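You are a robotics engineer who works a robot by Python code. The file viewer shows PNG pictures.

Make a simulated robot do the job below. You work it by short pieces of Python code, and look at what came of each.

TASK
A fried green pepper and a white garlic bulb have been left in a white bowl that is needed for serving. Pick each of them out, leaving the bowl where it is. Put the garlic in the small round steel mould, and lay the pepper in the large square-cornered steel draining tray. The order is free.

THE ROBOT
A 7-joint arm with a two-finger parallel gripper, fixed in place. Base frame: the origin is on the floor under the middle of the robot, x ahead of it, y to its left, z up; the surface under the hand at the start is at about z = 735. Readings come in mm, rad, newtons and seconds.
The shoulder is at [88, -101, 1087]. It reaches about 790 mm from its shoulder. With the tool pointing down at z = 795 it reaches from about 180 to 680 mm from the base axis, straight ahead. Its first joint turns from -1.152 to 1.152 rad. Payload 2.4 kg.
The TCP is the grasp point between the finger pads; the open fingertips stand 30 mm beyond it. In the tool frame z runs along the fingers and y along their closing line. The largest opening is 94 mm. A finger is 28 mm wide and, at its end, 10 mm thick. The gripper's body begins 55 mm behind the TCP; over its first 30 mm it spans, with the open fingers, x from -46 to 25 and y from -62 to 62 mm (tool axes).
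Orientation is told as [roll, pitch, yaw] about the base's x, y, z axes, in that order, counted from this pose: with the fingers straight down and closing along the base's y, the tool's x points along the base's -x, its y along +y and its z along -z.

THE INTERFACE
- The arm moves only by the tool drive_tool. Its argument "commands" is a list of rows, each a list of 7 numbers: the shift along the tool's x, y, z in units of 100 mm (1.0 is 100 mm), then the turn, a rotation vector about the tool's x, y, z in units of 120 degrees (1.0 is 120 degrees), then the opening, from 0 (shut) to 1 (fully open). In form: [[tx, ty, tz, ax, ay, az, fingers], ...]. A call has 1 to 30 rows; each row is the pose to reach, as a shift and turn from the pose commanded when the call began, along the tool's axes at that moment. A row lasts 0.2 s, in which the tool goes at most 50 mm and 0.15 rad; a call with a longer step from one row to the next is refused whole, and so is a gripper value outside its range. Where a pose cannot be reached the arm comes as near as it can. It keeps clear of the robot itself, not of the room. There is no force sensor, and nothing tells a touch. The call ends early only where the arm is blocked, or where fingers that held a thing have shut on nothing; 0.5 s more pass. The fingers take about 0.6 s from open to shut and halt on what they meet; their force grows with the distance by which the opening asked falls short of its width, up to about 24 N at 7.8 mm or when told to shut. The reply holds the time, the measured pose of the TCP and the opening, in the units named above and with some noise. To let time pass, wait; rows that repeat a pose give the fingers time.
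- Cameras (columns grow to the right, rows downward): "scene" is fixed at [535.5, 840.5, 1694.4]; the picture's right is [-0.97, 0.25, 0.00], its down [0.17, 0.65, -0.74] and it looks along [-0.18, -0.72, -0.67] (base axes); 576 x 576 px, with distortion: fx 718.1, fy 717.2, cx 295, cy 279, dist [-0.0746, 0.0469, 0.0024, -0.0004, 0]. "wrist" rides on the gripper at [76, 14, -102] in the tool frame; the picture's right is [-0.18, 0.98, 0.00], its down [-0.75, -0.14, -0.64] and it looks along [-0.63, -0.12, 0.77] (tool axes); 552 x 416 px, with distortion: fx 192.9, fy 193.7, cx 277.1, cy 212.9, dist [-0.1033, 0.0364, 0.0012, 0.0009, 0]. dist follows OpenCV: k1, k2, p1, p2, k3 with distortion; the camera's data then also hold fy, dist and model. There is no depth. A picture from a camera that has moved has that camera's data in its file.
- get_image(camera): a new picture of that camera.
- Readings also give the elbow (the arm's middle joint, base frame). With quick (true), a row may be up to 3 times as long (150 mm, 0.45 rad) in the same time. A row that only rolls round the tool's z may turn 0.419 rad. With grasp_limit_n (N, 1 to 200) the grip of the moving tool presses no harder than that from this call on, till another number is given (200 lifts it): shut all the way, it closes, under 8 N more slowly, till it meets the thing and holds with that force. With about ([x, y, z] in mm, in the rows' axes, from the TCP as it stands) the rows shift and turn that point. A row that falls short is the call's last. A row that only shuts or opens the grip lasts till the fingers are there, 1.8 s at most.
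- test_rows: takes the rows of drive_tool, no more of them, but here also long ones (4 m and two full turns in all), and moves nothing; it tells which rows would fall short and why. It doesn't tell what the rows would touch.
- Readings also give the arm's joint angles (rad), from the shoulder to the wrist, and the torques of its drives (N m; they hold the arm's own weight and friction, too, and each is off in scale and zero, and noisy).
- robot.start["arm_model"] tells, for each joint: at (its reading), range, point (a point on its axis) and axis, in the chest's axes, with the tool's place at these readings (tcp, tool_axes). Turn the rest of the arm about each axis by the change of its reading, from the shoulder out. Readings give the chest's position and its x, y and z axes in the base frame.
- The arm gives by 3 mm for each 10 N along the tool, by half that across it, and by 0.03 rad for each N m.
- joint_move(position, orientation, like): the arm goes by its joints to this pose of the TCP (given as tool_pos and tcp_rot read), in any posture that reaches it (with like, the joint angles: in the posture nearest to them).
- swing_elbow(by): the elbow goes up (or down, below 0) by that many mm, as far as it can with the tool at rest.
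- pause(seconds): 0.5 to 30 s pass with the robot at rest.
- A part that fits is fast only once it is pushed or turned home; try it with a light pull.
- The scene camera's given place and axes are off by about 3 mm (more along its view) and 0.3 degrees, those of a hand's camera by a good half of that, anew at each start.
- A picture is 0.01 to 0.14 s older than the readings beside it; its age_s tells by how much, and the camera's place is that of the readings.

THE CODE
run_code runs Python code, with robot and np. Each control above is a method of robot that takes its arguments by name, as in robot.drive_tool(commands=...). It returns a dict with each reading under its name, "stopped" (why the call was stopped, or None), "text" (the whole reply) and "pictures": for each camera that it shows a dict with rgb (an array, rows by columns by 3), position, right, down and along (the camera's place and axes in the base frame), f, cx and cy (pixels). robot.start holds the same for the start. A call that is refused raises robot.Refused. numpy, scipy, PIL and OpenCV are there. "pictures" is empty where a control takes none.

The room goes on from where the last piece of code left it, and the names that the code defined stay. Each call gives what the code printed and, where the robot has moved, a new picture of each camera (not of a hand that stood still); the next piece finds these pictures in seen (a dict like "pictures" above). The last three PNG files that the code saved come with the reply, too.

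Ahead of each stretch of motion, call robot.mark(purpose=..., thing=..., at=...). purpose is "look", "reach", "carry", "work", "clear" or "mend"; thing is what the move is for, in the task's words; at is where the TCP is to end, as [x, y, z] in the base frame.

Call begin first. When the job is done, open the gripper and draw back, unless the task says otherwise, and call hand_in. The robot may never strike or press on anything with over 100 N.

Request:
begin()

```text
The code runs in /workdir/runs/start0.
clock: 0.0
tool_pos: [419.1, -160.1, 1071.1]
tcp_rot: [0.0, 0.0, 0.001]
gripper_width: 94.0
joint angles: [0.859, -0.682, 0.251, 1.906, 0.0, 0.986, -0.176]
joint torques: [0.27, 0.5, -6.69, -3.95, 0.02, 0.04, -0.04]
elbow: [184.8, -118.2, 1397.1]
chest position: [-0.8, -0.1, 1120.7]
chest axes: [[1.0, 0.0, 0.0], [0.0, 1.0, 0.0], [0.0, 0.0, 1.0]]
at 0 s; pictures: scene, wrist
```

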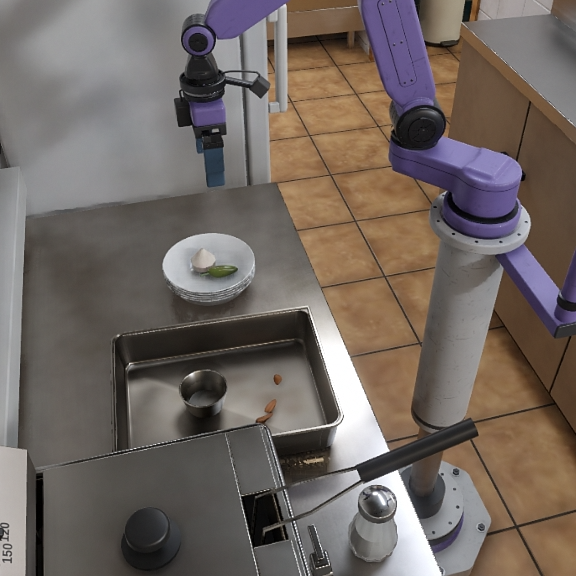

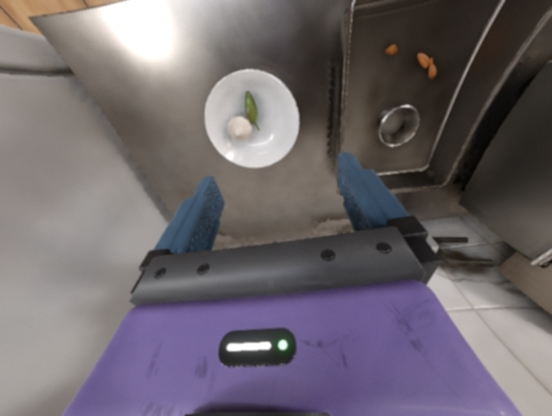

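```python
import cv2
from PIL import Image
st=robot.start
print(st.keys())
print(st['arm_model'])
for k,p in st['pictures'].items():
    print(k,{a:(b if a!='rgb' else b.shape) for a,b in p.items()})
def crop(p,box,s,name):
    im=Image.fromarray(np.asarray(p['rgb']).astype(np.uint8)).crop(box)
    im=im.resize((im.width*s,im.height*s),Image.BICUBIC); im.save(name)
S0=st['pictures']['scene'];W0=st['pictures']['wrist']
crop(S0,(150,215,270,315),8,'a.png')
crop(W0,(195,60,315,180),8,'b.png')
crop(S0,(100,290,360,470),4,'c.png')
```

```text
dict_keys(['stopped', 'text', 'clock', 'tool_pos', 'tcp_rot', 'gripper_width', 'joint angles', 'joint torques', 'elbow', 'chest position', 'chest axes', 'pictures', 'arm_model'])
{'at': [0.85835, -0.68225, 0.25063, 1.90555, -0.00017, 0.98559, -0.1761], 'range': [[-1.11701, 1.11701], [-2.25147, 2.25147], [-1.46608, 2.05949], [0.03491, 2.56563], [-2.86234, 2.86234], [-2.00713, 2.00713], [-3.00197, 3.00197]], 'point': [[0.0, 0.0, -113.0], [87.6, -101.4, -33.0], [87.6, -101.4, 0.0], [184.0, -118.6, 275.5], [269.0, -133.7, 250.1], [419.0, -160.4, 149.1], [419.0, -160.4, 86.1]], 'axis': [[0.0, 0.0, -1.0], [0.0, 0.0, -1.0], [0.1752, 0.9845, 0.0], [0.1752, 0.9845, 0.0], [0.8206, -0.146, -0.5525], [0.1751, 0.9845, -0.0001], [-0.0002, -0.0001, -1.0]], 'slides': [False, False, False, False, False, False, False], 'tcp': [418.9, -160.4, -48.9], 'tool_axes': [[-1.0, 0.0, 0.0002], [0.0, 1.0, -0.0001], [-0.0002, -0.0001, -1.0]]}
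scene {'position': array([ 535.5,  840.5, 1694.4]), 'right': array([-0.969 ,  0.2471,  0.    ]), 'down': array([ 0.1655,  0.6487, -0.7428]), 'along': array([-0.1836, -0.7198, -0.6695]), 'f': 718.1, 'cx': 295.0, 'cy': 279.0, 'fy': 717.2, 'dist': array([-0.0746,  0.0469,  0.0024, -0.0004,  0.    ]), 'model': 'radial', 'age_s': 0.058, 'rgb': (576, 576, 3)}
wrist {'position': array([ 342.9, -144.7, 1173.3]), 'right': array([ 1.839e-01,  9.829e-01, -2.000e-04]), 'down': array([ 0.7543, -0.141 ,  0.6412]), 'along': array([ 0.6302, -0.118 , -0.7674]), 'f': 192.9, 'cx': 277.1, 'cy': 212.9, 'fy': 193.7, 'dist': array([-0.1033,  0.0364,  0.0012,  0.0009,  0.    ]), 'model': 'radial', 'age_s': 0.03, 'rgb': (416, 552, 3)}
at 0 s; pictures: a.png, b.png, c.png
```

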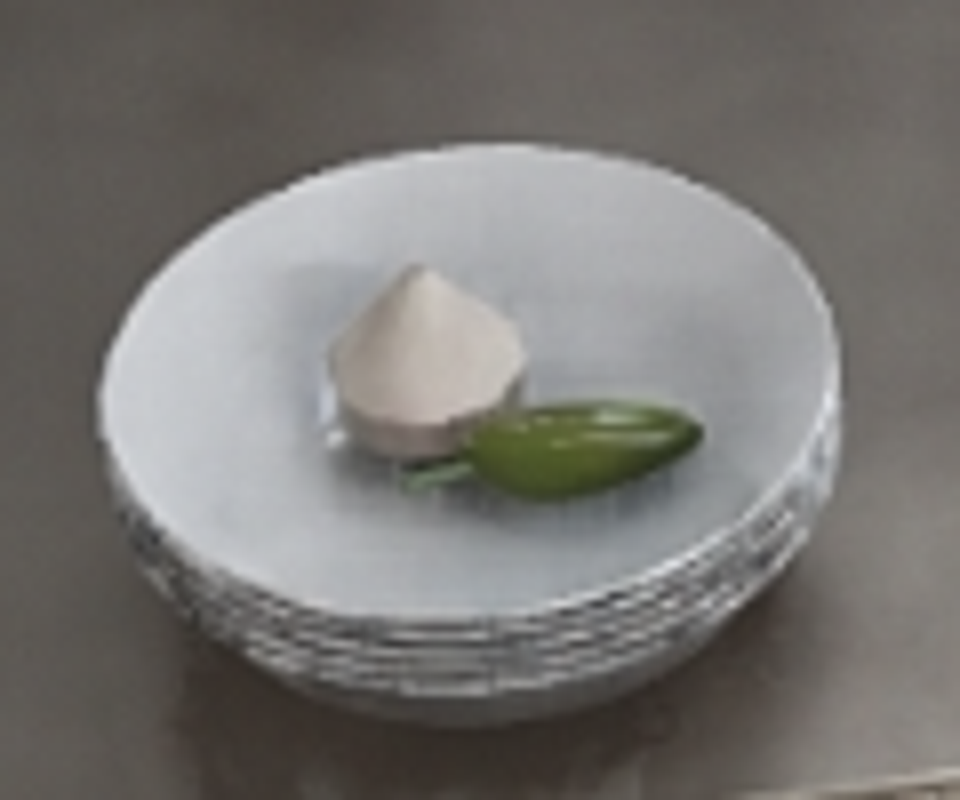

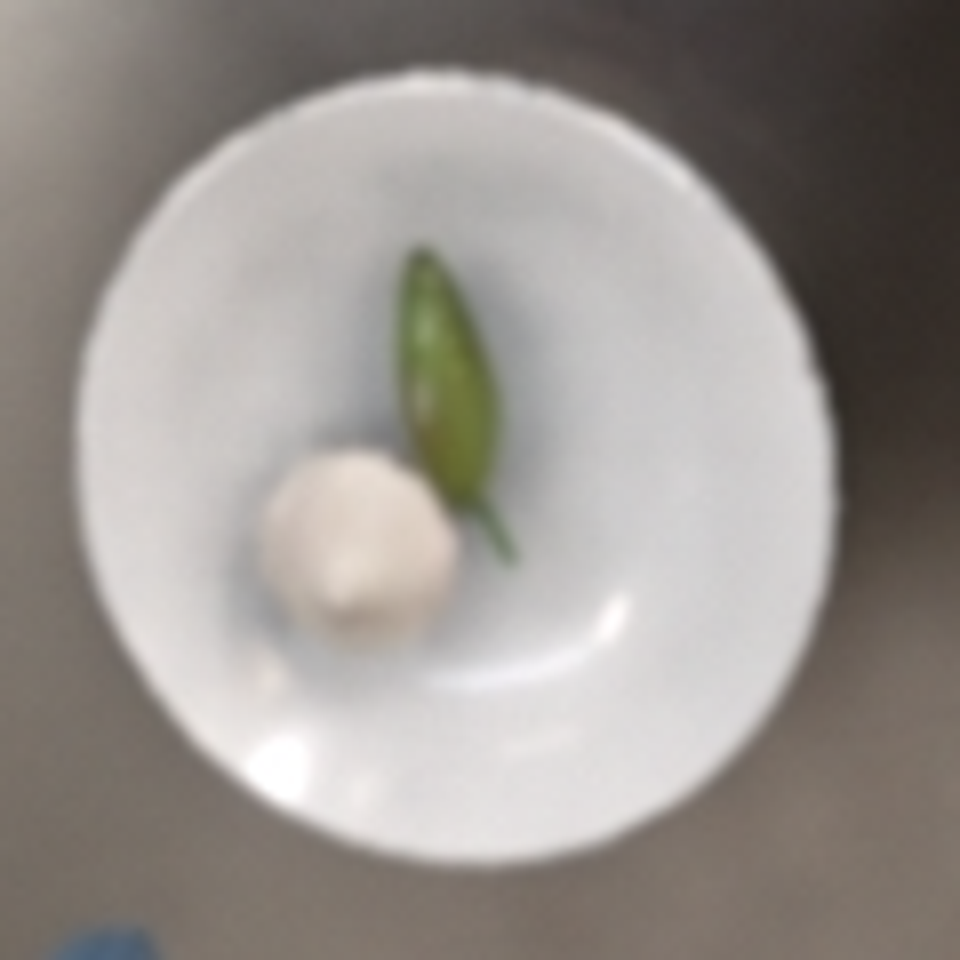

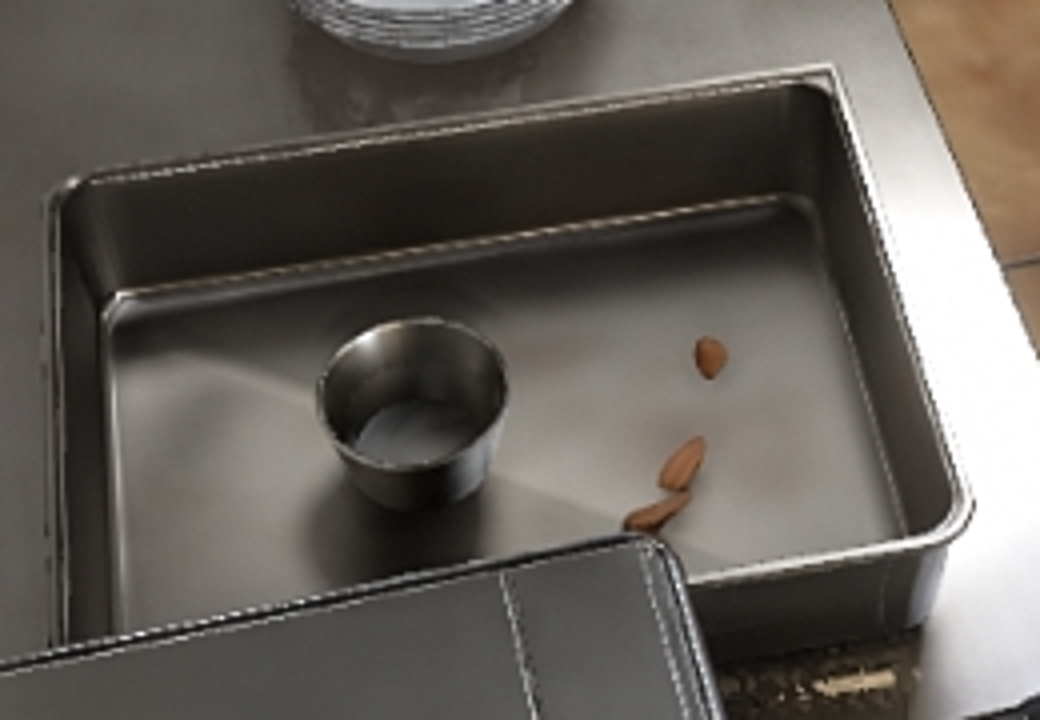

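```python
from scipy.spatial.transform import Rotation as Rot
from scipy.optimize import least_squares
def Kof(p): return np.array([[p['f'],0,p['cx']],[0,p['fy'],p['cy']],[0,0,1.]])
def Rof(p): return np.array([p['right'],p['down'],p['along']],float)
def ray(p,uv):
    n=cv2.undistortPointsIter(np.array([[uv]],float),Kof(p),np.array(p['dist'],float),None,None,(3,100,1e-9))[0,0]
    d=Rof(p).T@np.array([n[0],n[1],1.]); return np.array(p['position'],float),d/np.linalg.norm(d)
def proj(p,X):
    X=np.atleast_2d(np.array(X,float)); c=(X-np.array(p['position']))@Rof(p).T
    return cv2.projectPoints(c,np.zeros(3),np.zeros(3),Kof(p),np.array(p['dist'],float))[0][:,0]
def onz(p,uv,z):
    o,d=ray(p,uv); return o+d*(z-o[2])/d[2]
def tri(obs):
    A=np.zeros((3,3));b=np.zeros(3);rs=[ray(p,uv) for p,uv in obs]
    for o,d in rs:
        M=np.eye(3)-np.outer(d,d);A+=M;b+=M@o
    X=np.linalg.solve(A,b)
    return X.round(1),[round(float(np.linalg.norm(np.cross(X-o,d))),1) for o,d in rs]
def C(box,s): return lambda x,y:(box[0]+(x+.5)/s-.5,box[1]+(y+.5)/s-.5)
a=C((150,215),8);b=C((195,60),8);c=C((100,290),4)
print('garlic tip',tri([(S0,a(420,268)),(W0,b(340,598))]))
print('pepper tip',tri([(S0,a(703,432)),(W0,b(422,248))]))
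print('stem end',tri([(S0,a(405,485)),(W0,b(514,560))]))
print('stem base',tri([(S0,a(468,463)),(W0,b(473,503))]))
print('garlic centre',tri([(S0,a(428,380)),(W0,b(358,548))]))
def fitcircle(obs,x0):
    def res(q):
        r=[]
        for p,pts in obs:
            for uv in pts:
                X=onz(p,uv,q[2]); r.append(np.hypot(X[0]-q[0],X[1]-q[1])-q[3])
        return r
    s=least_squares(res,x0); return s.x.round(1),np.round(s.fun,1)
bowlS=[a(*q) for q in [(100,400),(150,290),(300,182),(500,143),(700,187),(800,270),(838,370),(790,480),(650,577),(470,617),(300,600),(160,515)]]
bowlW=[b(*q) for q in [(440,70),(250,130),(130,250),(77,430),(110,620),(220,770),(470,868),(680,800),(800,650),(838,480),(790,300),(660,150)]]
print(fitcircle([(S0,bowlS),(W0,bowlW)],[450,-200,800,90]))
crop(W0,(330,0,520,210),5,'a.png')
crop(W0,(365,90,435,160),12,'b.png')
crop(S0,(170,360,240,430),12,'c.png')
```

```text
garlic tip (array([ 443. , -240.1,  809.8]), [2.4, 2.4])
pepper tip (array([ 380.7, -207.6,  771.7]), [3.2, 3.2])
stem end (array([ 453.9, -203.9,  772.7]), [3.9, 3.9])
stem base (array([ 438.2, -210.6,  770.9]), [3.3, 3.3])
garlic centre (array([ 442.9, -241.9,  772.2]), [3.5, 3.5])
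(array([ 435. , -210.8,  800.8,   87.7]), array([ 3.9,  2. ,  1.7,  0.2, -3.2, -4.9, -3.1, -2.9, -2.2, -1.1,  0.5,
        0.3,  4.7,  2.5,  1.8,  0.4, -0.4, -1.5, -2.6, -3.1, -1.6,  1.7,
        3.1,  3.8]))
at 0 s; pictures: a.png, b.png, c.png
```

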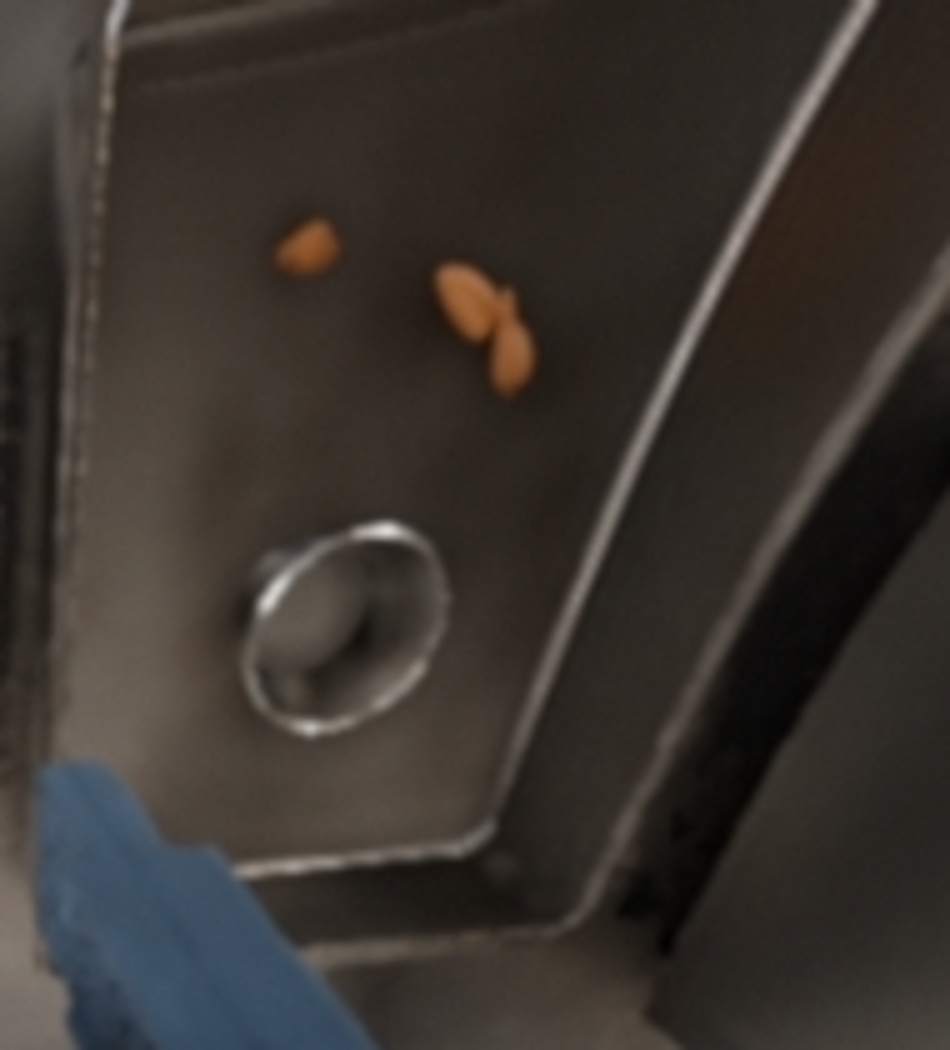

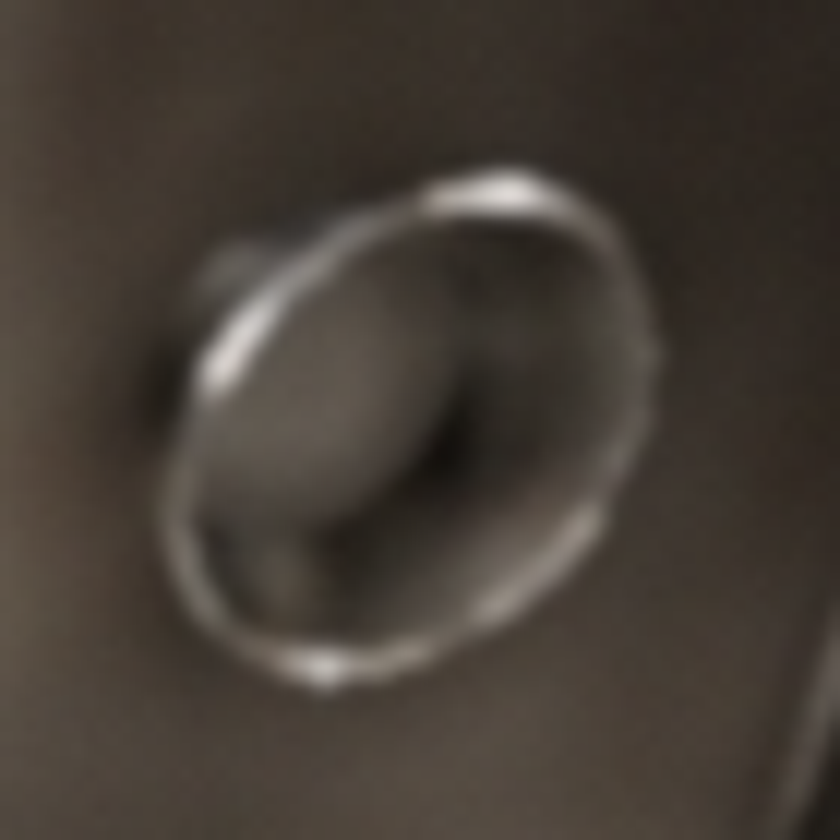

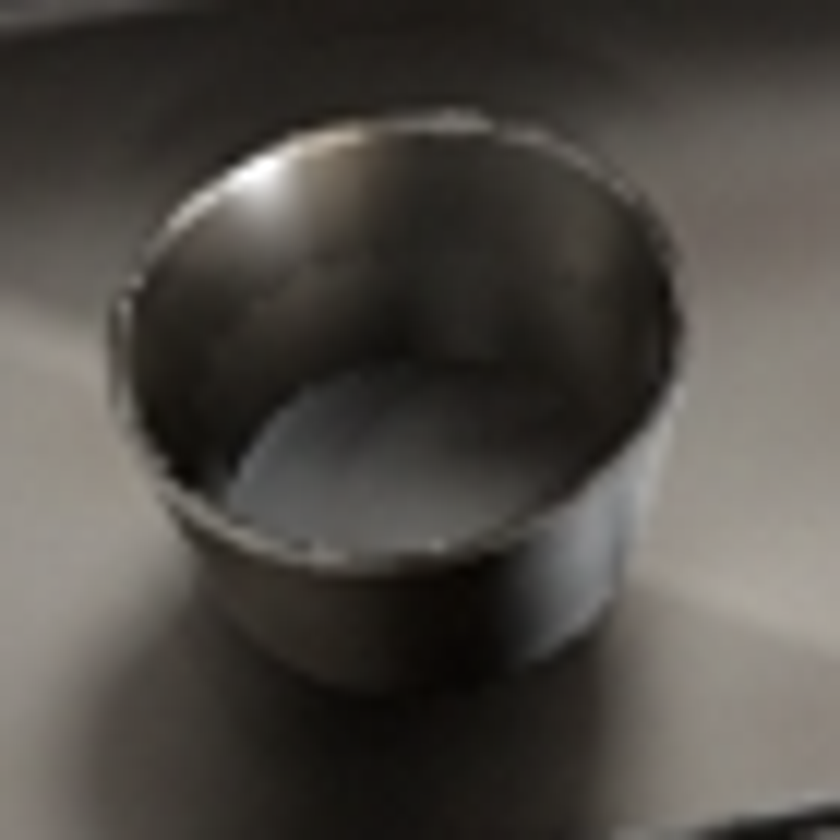

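```python
mw=C((365,90),12);ms=C((170,360),12);tw=C((330,0),5)
mouldS=[ms(*q) for q in [(118,340),(170,230),(300,145),(450,120),(600,172),(680,310),(645,430),(520,530),(380,562),(240,530),(150,460)]]
mouldW=[mw(*q) for q in [(500,188),(380,218),(290,285),(215,375),(175,510),(215,620),(322,668),(420,650),(500,608),(590,525),(650,380),(610,240)]]
print('mould',fitcircle([(S0,mouldS),(W0,mouldW)],[480,80,790,40]))
print('almond1',tri([(S0,c(710,357)),(W0,tw(308,248))]))
print('almond2',tri([(S0,c(682,463)),(W0,tw(466,300))]))
print('almond3',tri([(S0,c(655,514)),(W0,tw(512,350))]))
print('tray corner near-left rim',tri([(S0,c(830,70)),(W0,tw(110,30))]))
for z in (800,810,820):
    print(z,[onz(S0,c(*q),z).round() for q in [(835,66),(50,180),(975,520),(700,585)]])
    print(z,[onz(W0,tw(*q),z).round() for q in [(110,30),(65,500),(570,925),(940,270),(300,950)]])
print([onz(S0,c(*q),738).round() for q in [(810,200),(110,295),(905,530),(112,630)]])
print([onz(W0,tw(*q),738).round() for q in [(490,840),(240,870),(865,0),(130,90)]])
for z in (900,950,1000):
    print('fryer',z,[onz(S0,q,z).round() for q in [(265,425),(45,468),(305,575),(475,430),(360,472)]])
```

```text
mould (array([492.3,  76.2, 778.4,  38.7]), array([ 3.3,  2.8,  1.1, -0.1, -2.5, -4.1, -3.7, -2. , -0. ,  1.1,  2.6,
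        3.7,  2.6,  0.7,  0.2, -0.9, -2.3, -2.9, -3. , -2. ,  0.5,  2.1,
        3. ]))
almond1 (array([364.4,  57.8, 741.9]), [3.0, 3.0])
almond2 (array([389.4, 114.6, 747.2]), [3.2, 3.2])
almond3 (array([406.8, 136.6, 746.5]), [2.1, 2.1])
tray corner near-left rim (array([296.5, -34.1, 809. ]), [6.0, 6.0])
800 [array([285., -45., 800.]), array([630., -60., 800.]), array([298., 209., 800.]), array([407., 212., 800.])]
800 [array([302., -32., 800.]), array([418., -43., 800.]), array([636., 202., 800.]), array([406., 216., 800.]), array([628.,  72., 800.])]
810 [array([288., -35., 810.]), array([629., -50., 810.]), array([301., 216., 810.]), array([408., 219., 810.])]
810 [array([303., -35., 810.]), array([416., -45., 810.]), array([628., 193., 810.]), array([404., 207., 810.]), array([620.,  66., 810.])]
820 [array([291., -25., 820.]), array([628., -40., 820.]), array([303., 223., 820.]), array([410., 226., 820.])]
820 [array([304., -38., 820.]), array([414., -48., 820.]), array([620., 184., 820.]), array([402., 197., 820.]), array([613.,  60., 820.])]
[array([301., -25., 738.]), array([616., -45., 738.]), array([311., 163., 738.]), array([629., 133., 738.])]
[array([622., 197., 738.]), array([618.,  67., 738.]), array([343., 208., 738.]), array([309.,  -6., 738.])]
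fryer 900 [array([430., 262., 900.]), array([720., 259., 900.]), array([431., 478., 900.]), array([158., 341., 900.]), array([328., 364., 900.])]
fryer 950 [array([436., 298., 950.]), array([708., 296., 950.]), array([438., 501., 950.]), array([182., 372., 950.]), array([341., 394., 950.])]
fryer 1000 [array([ 443.,  335., 1000.]), array([ 697.,  333., 1000.]), array([ 444.,  524., 1000.]), array([ 205.,  404., 1000.]), array([ 354.,  424., 1000.])]
at 0 s; pictures: none, as the robot has not moved
```

```python
def avg(cam,n=8):
    ps=[robot.get_image(camera=cam)['pictures'][cam] for _ in range(n)]
    p=dict(ps[-1]); p['rgb']=np.mean([np.asarray(q['rgb'],float) for q in ps],0)
    for k in ('position','right','down','along'): p[k]=np.mean([q[k] for q in ps],0)
    return p
S0=avg('scene');W0=avg('wrist')
print(W0['position'],W0['along'])
crop(S0,(165,90,255,200),9,'a.png')
crop(W0,(130,140,450,300),4,'b.png')
T=np.array(st['tool_pos'])
for dy in (-57,-47,47,57):
    print(dy,((proj(S0,[T+[14,dy,-30],T+[-14,dy,-30]])-[165,90]+.5)*9).round().tolist(),((proj(W0,[T+[14,dy,-30],T+[-14,dy,-30]])-[130,140]+.5)*4).round().tolist())
crop(S0,(180,240,245,285),16,'c.png')
```

```text
[ 342.9 -144.7 1173.3] [ 0.6302 -0.118  -0.7674]
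-57 [[318.0, 557.0], [464.0, 537.0]] [[341.0, 264.0], [288.0, 153.0]]
-47 [[325.0, 584.0], [473.0, 564.0]] [[384.0, 257.0], [335.0, 144.0]]
47 [[405.0, 859.0], [561.0, 837.0]] [[826.0, 189.0], [826.0, 59.0]]
57 [[414.0, 891.0], [571.0, 868.0]] [[875.0, 181.0], [881.0, 50.0]]
at 0 s; pictures: a.png, b.png, c.png
```

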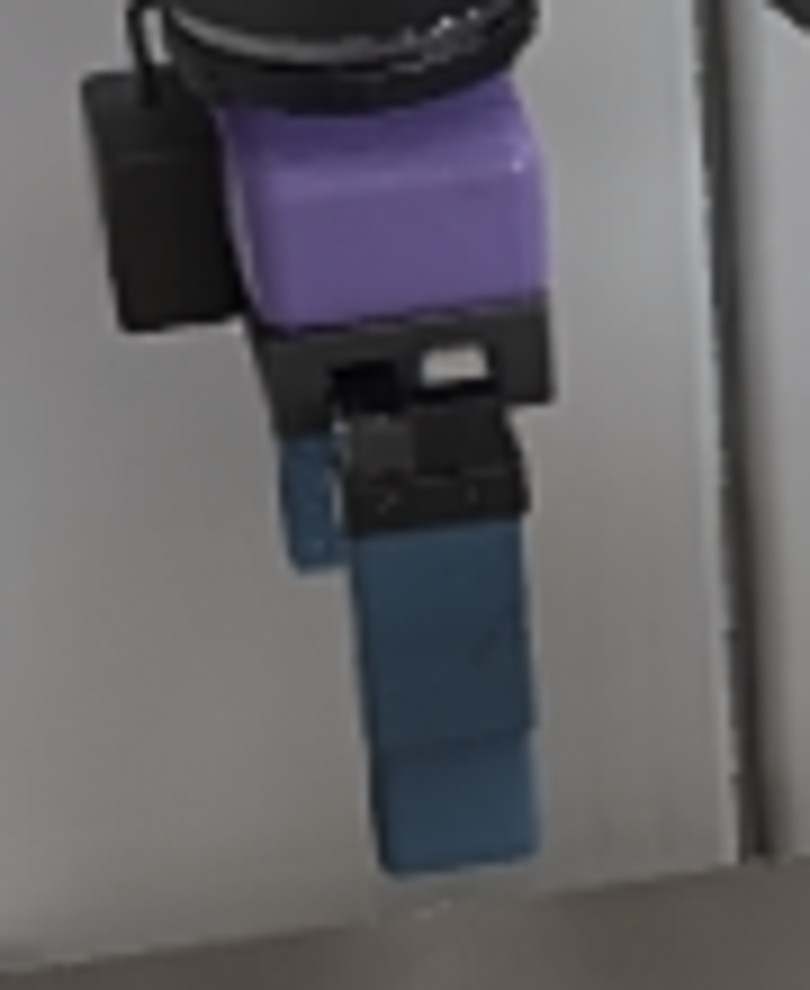

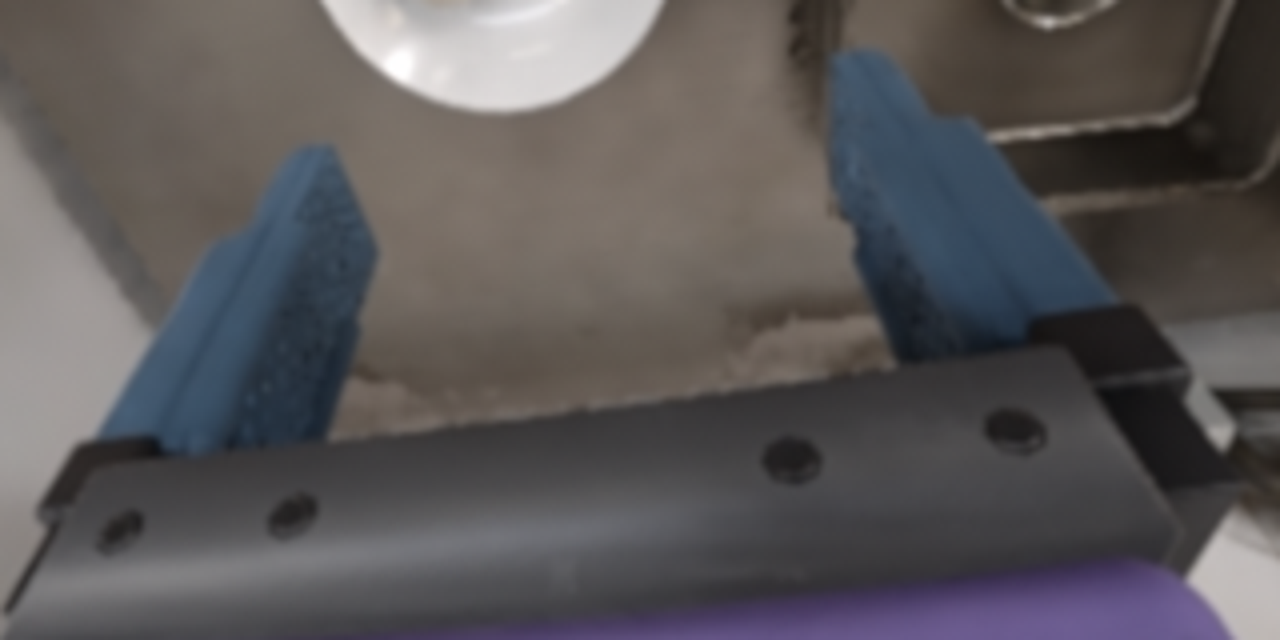

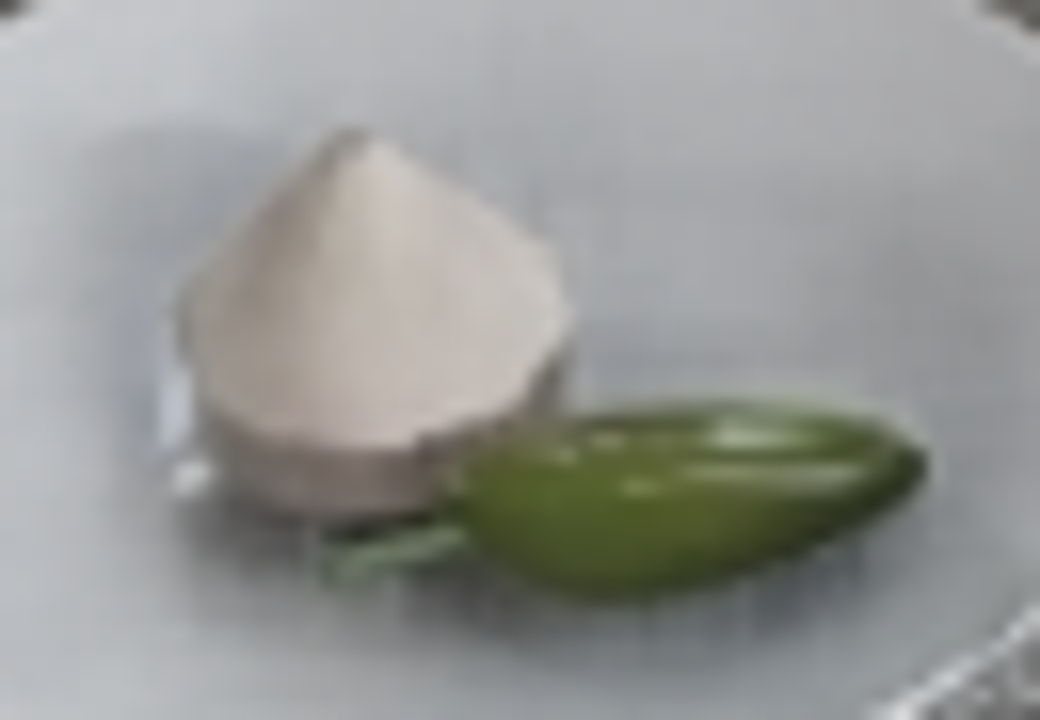

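```python
from scipy.interpolate import PchipInterpolator
def fixS(p):
    p=dict(p);p['cx']=295-3.2;p['cy']=279-1.2;return p
S0=fixS(S0)
print('pepper tip',tri([(S0,a(703,432)),(W0,b(422,248))]))
print('stem base',tri([(S0,a(468,463)),(W0,b(473,503))]))
print('garlic tip',tri([(S0,a(420,268)),(W0,b(340,598))]))
print(fitcircle([(S0,bowlS),(W0,bowlW)],[450,-200,800,90]))
R0=np.diag([-1.,1,-1])
def Rtool(rpy): return Rot.from_euler('xyz',rpy).as_matrix()@R0
cmd={'p':np.array(st['tool_pos'],float),'rpy':np.array([0,0,0.]),'w':94.}
def rows_for(wps,v=170.,wv=0.55,nmin=2):
    # wps: list of (pos, rpy, opening mm); a smooth path through them with soft start and end
    Q=[np.r_[cmd['p'],cmd['rpy'],cmd['w']]]+[np.r_[p,r,w] for p,r,w in wps];Q=np.array(Q,float)
    d=np.maximum(np.maximum(np.linalg.norm(np.diff(Q[:,:3],axis=0),axis=1)/v,np.linalg.norm(np.diff(Q[:,3:6],axis=0),axis=1)/wv),0.02)
    s=np.r_[0,np.cumsum(d)];f=PchipInterpolator(s,Q)
    n=max(nmin,int(np.ceil(s[-1]/0.2))+2)
    while True:
        k=np.arange(n);sp=np.minimum(1,np.minimum(k+1,n-k)/3.);u=np.cumsum(sp)/sp.sum()*s[-1]
        P=f(u);PP=np.vstack([Q[0],P])
        if np.linalg.norm(np.diff(PP[:,:3],axis=0),axis=1).max()<49 and np.linalg.norm(np.diff(PP[:,3:6],axis=0),axis=1).max()<0.147:break
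        n+=1
    Rc=Rtool(cmd['rpy']);rows=[]
    for q in P:
        t=Rc.T@(q[:3]-cmd['p'])/100;r=Rot.from_matrix(Rc.T@Rtool(q[3:6])).as_rotvec()/np.radians(120)
        rows.append([float(x) for x in (*t,*r,np.clip(q[6]/94,0,1))])
    return rows,P
def go(wps,**k):
    rows,P=rows_for(wps,**{x:k.pop(x) for x in ('v','wv','nmin') if x in k})
    r=robot.drive_tool(commands=rows,**k)
    cmd.update(p=P[-1,:3].copy(),rpy=P[-1,3:6].copy(),w=P[-1,6])
    print(len(rows),'rows',r['stopped'],r['tool_pos'],r['tcp_rot'],r['gripper_width'],r['joint angles'],r['joint torques'])
    return r
robot.mark(purpose='reach',thing='fried green pepper',at=[408,-209,795])
r=go([([408,-209,865],[0,0,-0.04],48)])
```

```text
pepper tip (array([ 377.9, -207.2,  768.7]), [0.0, 0.0])
stem base (array([ 435.5, -209.8,  769. ]), [0.0, 0.0])
garlic tip (array([ 440.2, -239. ,  808.4]), [0.9, 0.9])
(array([ 432.2, -210. ,  798.1,   87.9]), array([ 0.8, -1.3, -0.8, -0.5, -1.7, -2.3, -0.1, -0.2, -0.5, -0.7, -0.5,
       -2. ,  1.7,  0. ,  0.4,  0.4,  1.4,  1.7,  1.4, -0.2, -0.5,  1.2,
        1.2,  1. ]))
9 rows None [408.8, -210.7, 864.0] [0.001, 0.004, -0.038] 47.1 [0.92, -0.611, 0.794, 1.997, 0.005, 0.356, -0.276] [0.36, 0.61, -8.13, -2.04, 0.06, 0.04, -0.03]
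at 3 s; pictures: scene, wrist
```

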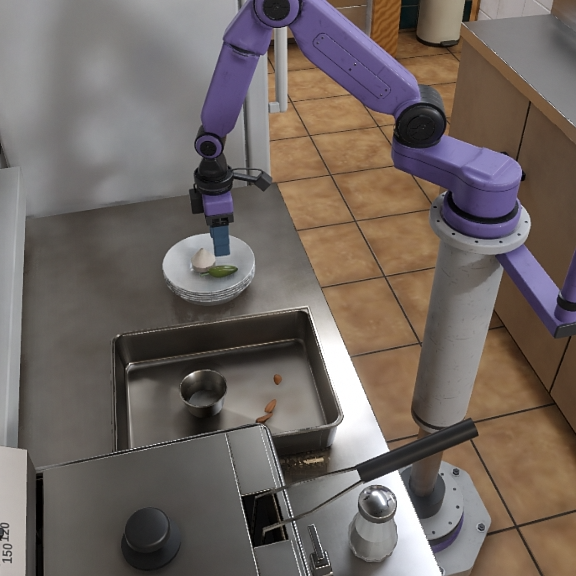

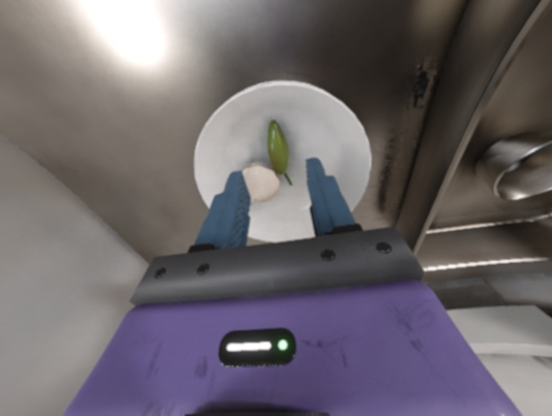

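```python
S1=fixS(avg('scene'));W1=avg('wrist')
print(W1['position'],W1['along'],robot.get_image(camera='wrist').get('tool_pos'))
crop(W1,(225,105,335,215),9,'a.png')
crop(W1,(185,70,385,250),5,'b.png')
crop(S1,(160,210,260,310),10,'c.png')
T=np.array(r['tool_pos']);Rt=Rtool(r['tcp_rot'])
for dy in (-33.5,-23.5,23.5,33.5):
    P=[T+Rt@[-14,dy,30],T+Rt@[14,dy,30]]
    print(dy,((proj(S1,P)-[160,210]+.5)*10).round().tolist(),((proj(W1,P)-[225,105]+.5)*9).round().tolist())
```

```text
[ 333.2 -193.1  966.6] [ 0.6243 -0.1394 -0.7687] None
-33.5 [[503.0, 249.0], [647.0, 229.0]] [[146.0, 870.0], [49.0, 610.0]]
-23.5 [[510.0, 280.0], [655.0, 260.0]] [[247.0, 854.0], [161.0, 590.0]]
23.5 [[542.0, 435.0], [690.0, 414.0]] [[747.0, 778.0], [717.0, 494.0]]
33.5 [[549.0, 468.0], [698.0, 447.0]] [[857.0, 761.0], [840.0, 474.0]]
at 3 s; pictures: a.png, b.png, c.png
```

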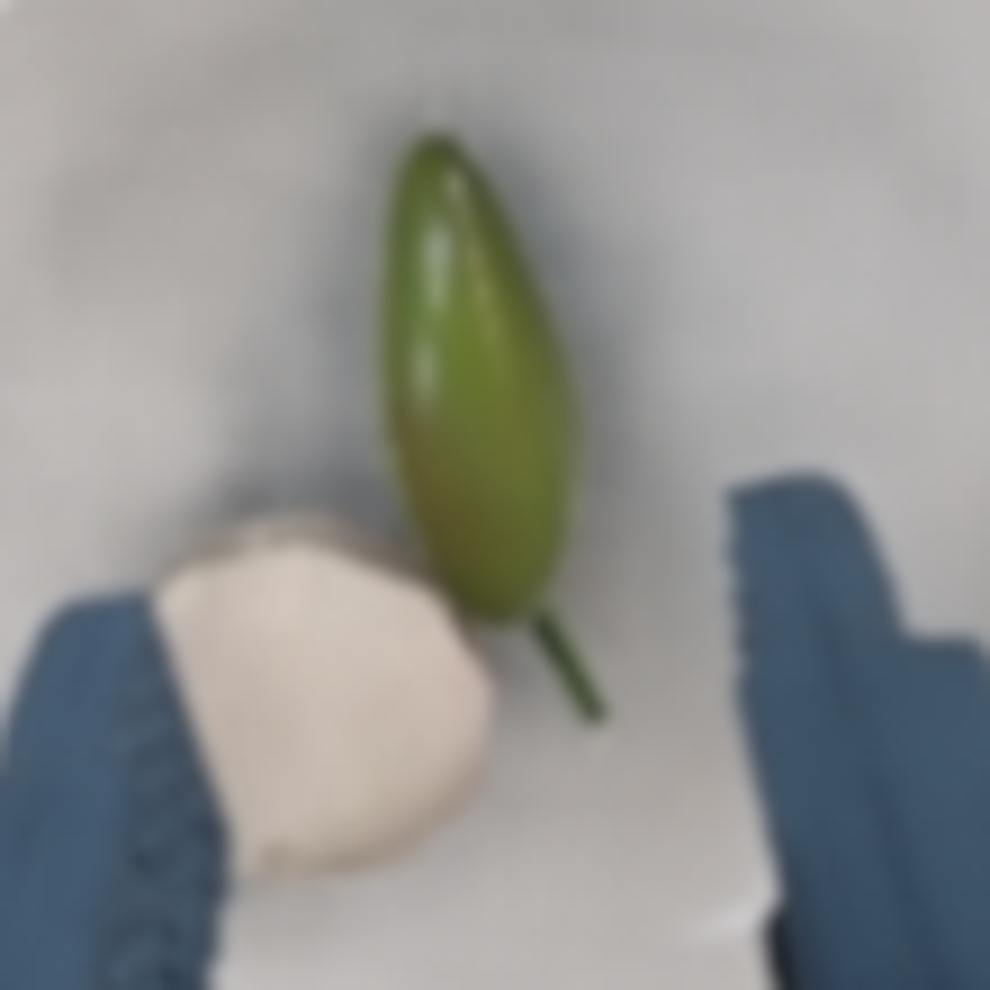

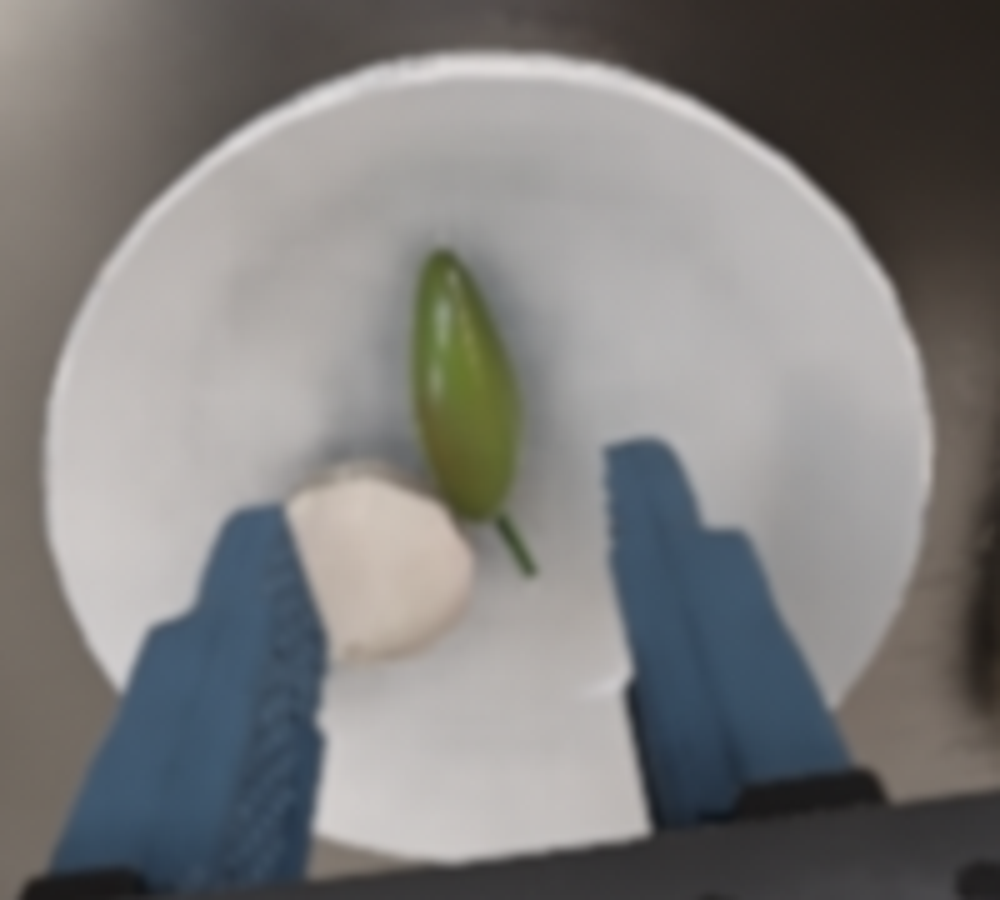

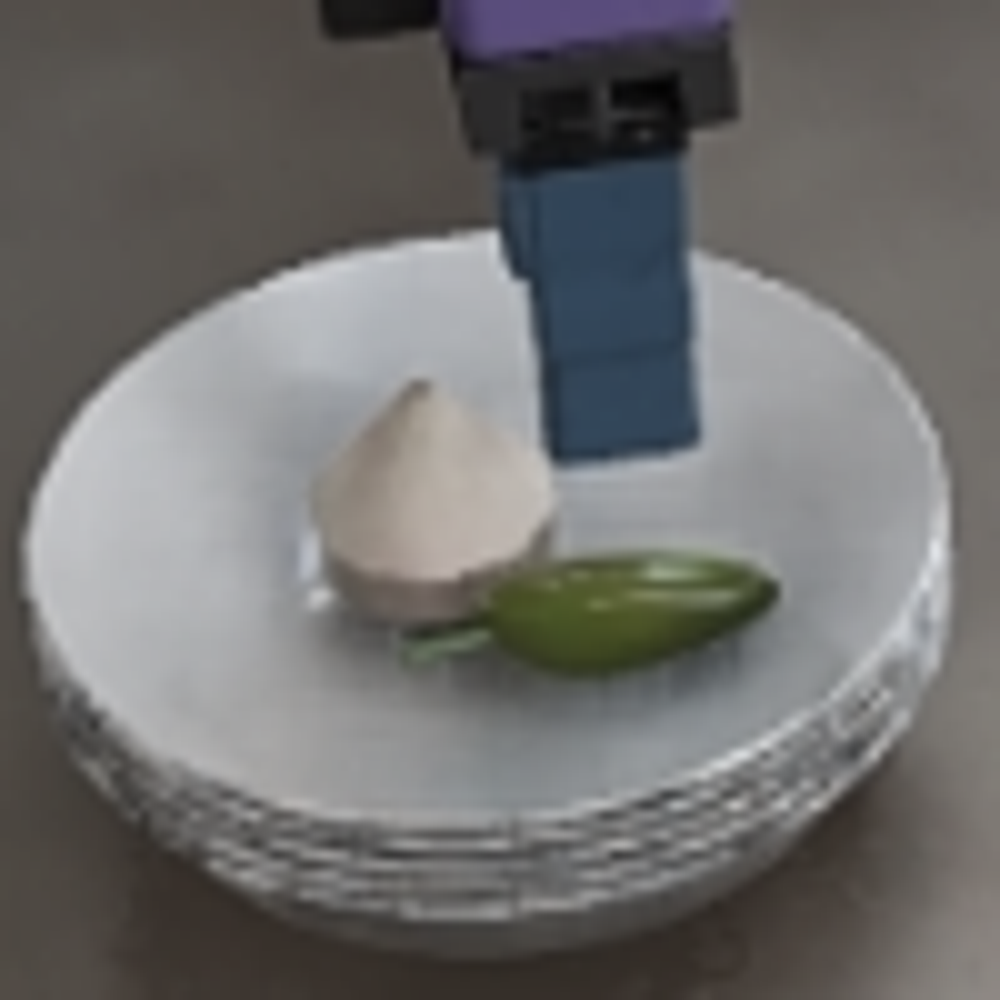

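```python
w1=C((225,105),9);w1b=C((185,70),5);s1=C((160,210),10)
print('pepper tip',tri([(S1,s1(780,592)),(W1,w1(436,132))]))
print('stem base',tri([(S1,s1(487,632)),(W1,w1(535,615))]))
print('stem end',tri([(S1,s1(405,655)),(W1,w1(600,720))]))
print('pepper mid',tri([(S1,s1(600,615)),(W1,w1(482,420))]))
print('garlic tip',tri([(S1,s1(420,385)),(W1,w1(272,858))]))
print('garlic ring',tri([(S1,s1(435,505)),(W1,w1(318,705))]))
bowlW1=[w1b(*q) for q in [(480,50),(300,95),(150,205),(70,335),(45,470),(110,680),(330,838),(470,863),(640,832),(860,680),(933,450),(880,265),(760,140),(620,68)]]
bowlS1=[s1(*q) for q in [(25,550),(80,425),(250,283),(490,228),(750,270),(900,380),(948,510),(890,650),(700,783),(480,822),(270,797),(100,700)]]
print(fitcircle([(S1,bowlS1),(W1,bowlW1)],[432,-210,800,88]))
def top(p,z,x0,x1,y0,y1,s=6):
    xs=np.arange(x0,x1,1/s);ys=np.arange(y0,y1,1/s);Y,X=np.meshgrid(ys,xs)
    uv=proj(p,np.c_[X.ravel(),Y.ravel(),np.full(X.size,z)]).reshape(*X.shape,2).astype(np.float32)
    im=cv2.remap(np.asarray(p['rgb']).astype(np.uint8),uv[...,0],uv[...,1],cv2.INTER_CUBIC)
    for x in range(int(np.ceil(x0/10))*10,int(x1),10):
        cv2.line(im,(0,int((x-x0)*s)),(14,int((x-x0)*s)),(255,0,0),1);cv2.putText(im,str(x),(16,int((x-x0)*s)+4),0,.4,(255,0,0))
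        for y in range(int(np.ceil(y0/10))*10,int(y1),10): cv2.circle(im,(int((y-y0)*s),int((x-x0)*s)),1,(255,0,0),-1)
    for y in range(int(np.ceil(y0/10))*10,int(y1),10): cv2.putText(im,str(y),(int((y-y0)*s)-14,12),0,.4,(255,0,0))
    return im,(lambda P:(int((P[1]-y0)*s),int((P[0]-x0)*s)))
def drawf(im,f,p,yaw,w,col=(255,255,0)):
    Rt=Rtool([0,0,yaw])
    for sg in (-1,1):
        pts=[f(np.r_[p[:2],0]+Rt@[x,sg*(w/2+y),0]) for x,y in [(-14,0),(14,0),(14,10),(-14,10)]]
        cv2.polylines(im,[np.array(pts,np.int32)],True,col,1)
im,f=top(W1,769,360,480,-280,-160,7);drawf(im,f,[402,-208.5],-0.04,38);Image.fromarray(im).save('a.png')
im,f=top(W1,778,360,480,-280,-160,7);drawf(im,f,[402,-208.5],-0.04,38);Image.fromarray(im).save('b.png')
im,f=top(S1,778,360,480,-280,-160,7);drawf(im,f,[402,-208.5],-0.04,38);Image.fromarray(im).save('c.png')
```

```text
pepper tip (array([ 378. , -207.1,  768.5]), [0.3, 0.3])
stem base (array([ 436. , -207.8,  770.6]), [0.8, 0.8])
stem end (array([ 452.3, -202.6,  772.3]), [0.3, 0.3])
pepper mid (array([ 412.4, -209.8,  767.2]), [0.7, 0.7])
garlic tip (array([ 440.5, -240.2,  807.4]), [0.3, 0.3])
garlic ring (array([ 439.6, -237. ,  778.5]), [0.7, 0.7])
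(array([ 432.3, -209.8,  798.5,   87.8]), array([ 0.8, -1.6,  0.5, -0.1, -1.1, -1.4,  0. ,  0.3,  1.3, -0.4, -0.7,
       -1. ,  0.9,  0.4, -0. , -0.1, -0. ,  0.9,  0.8,  1.2, -0.8,  0.7,
       -0.2, -0.3, -0.4,  0.6]))
at 3 s; pictures: a.png, b.png, c.png
```

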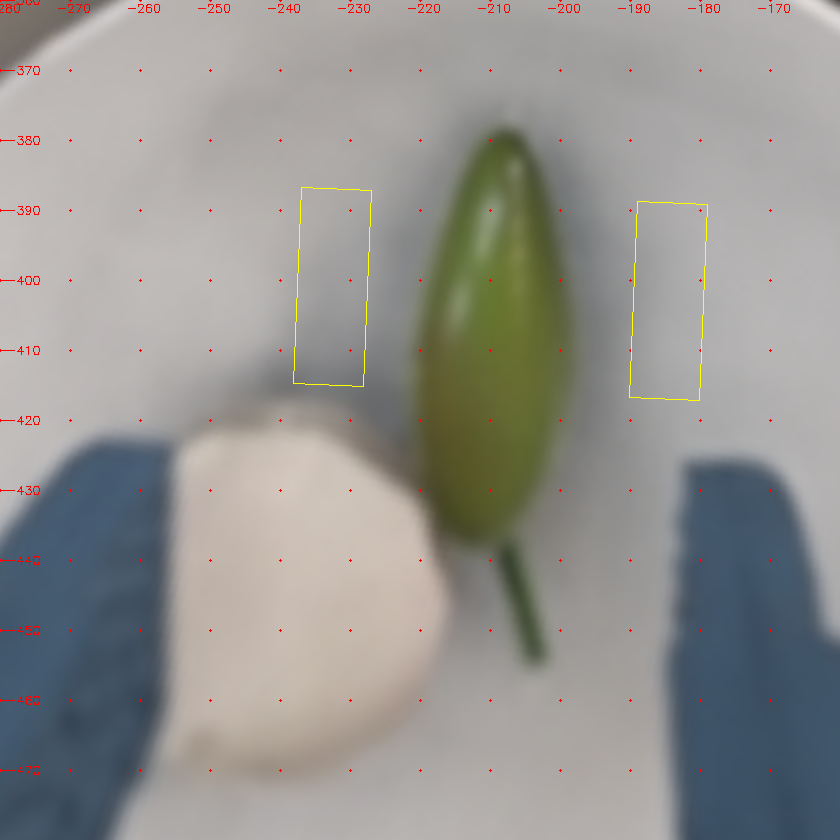

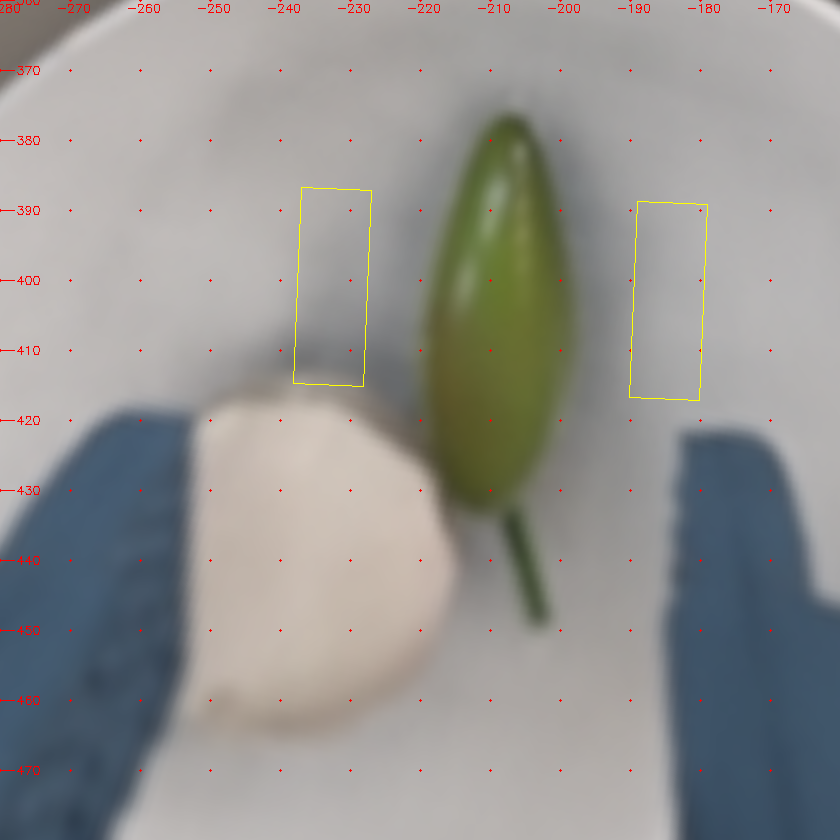

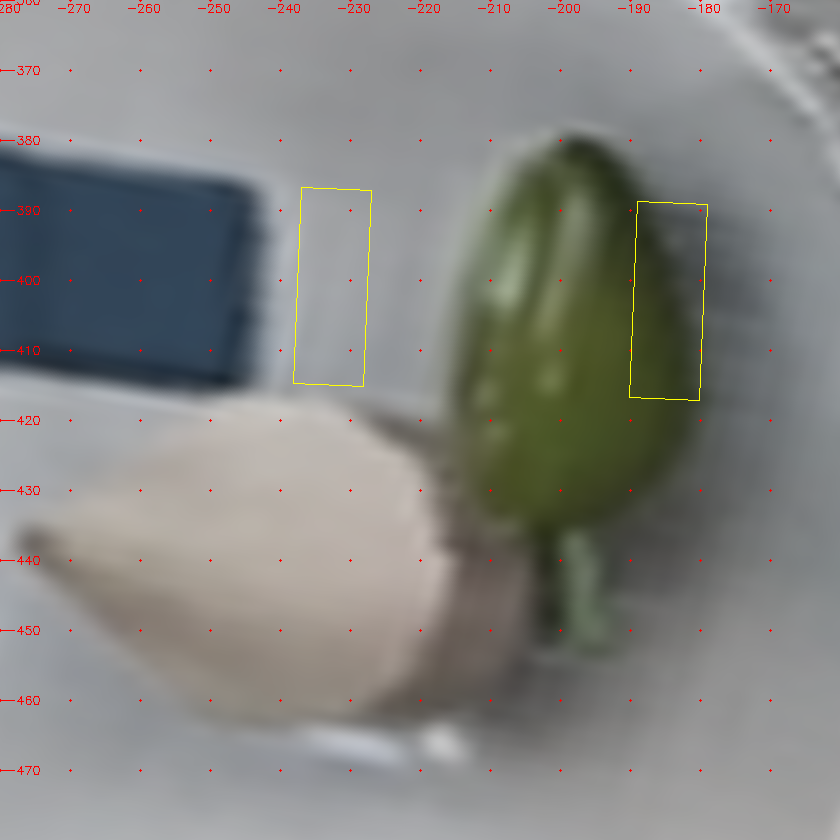

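```python
robot.mark(purpose='reach',thing='fried green pepper',at=[401.5,-208.5,793])
r=go([([401.5,-208.5,828],[0,0,-0.08],35),([401.5,-208.5,793],[0,0,-0.08],35)],v=70)
S2=fixS(avg('scene',4));W2=avg('wrist',4)
crop(W2,(205,100,365,260),6,'a.png');crop(S2,(160,210,260,310),10,'c.png')
```

```text
8 rows None [401.2, -208.2, 797.3] [-0.005, 0.001, -0.078] 33.8 [0.904, -0.592, 1.005, 1.953, -0.014, 0.183, -0.22] [0.06, 0.94, -5.93, -1.54, -0.07, -0.46, -0.04]
at 5 s; pictures: scene, wrist, a.png, c.png
```

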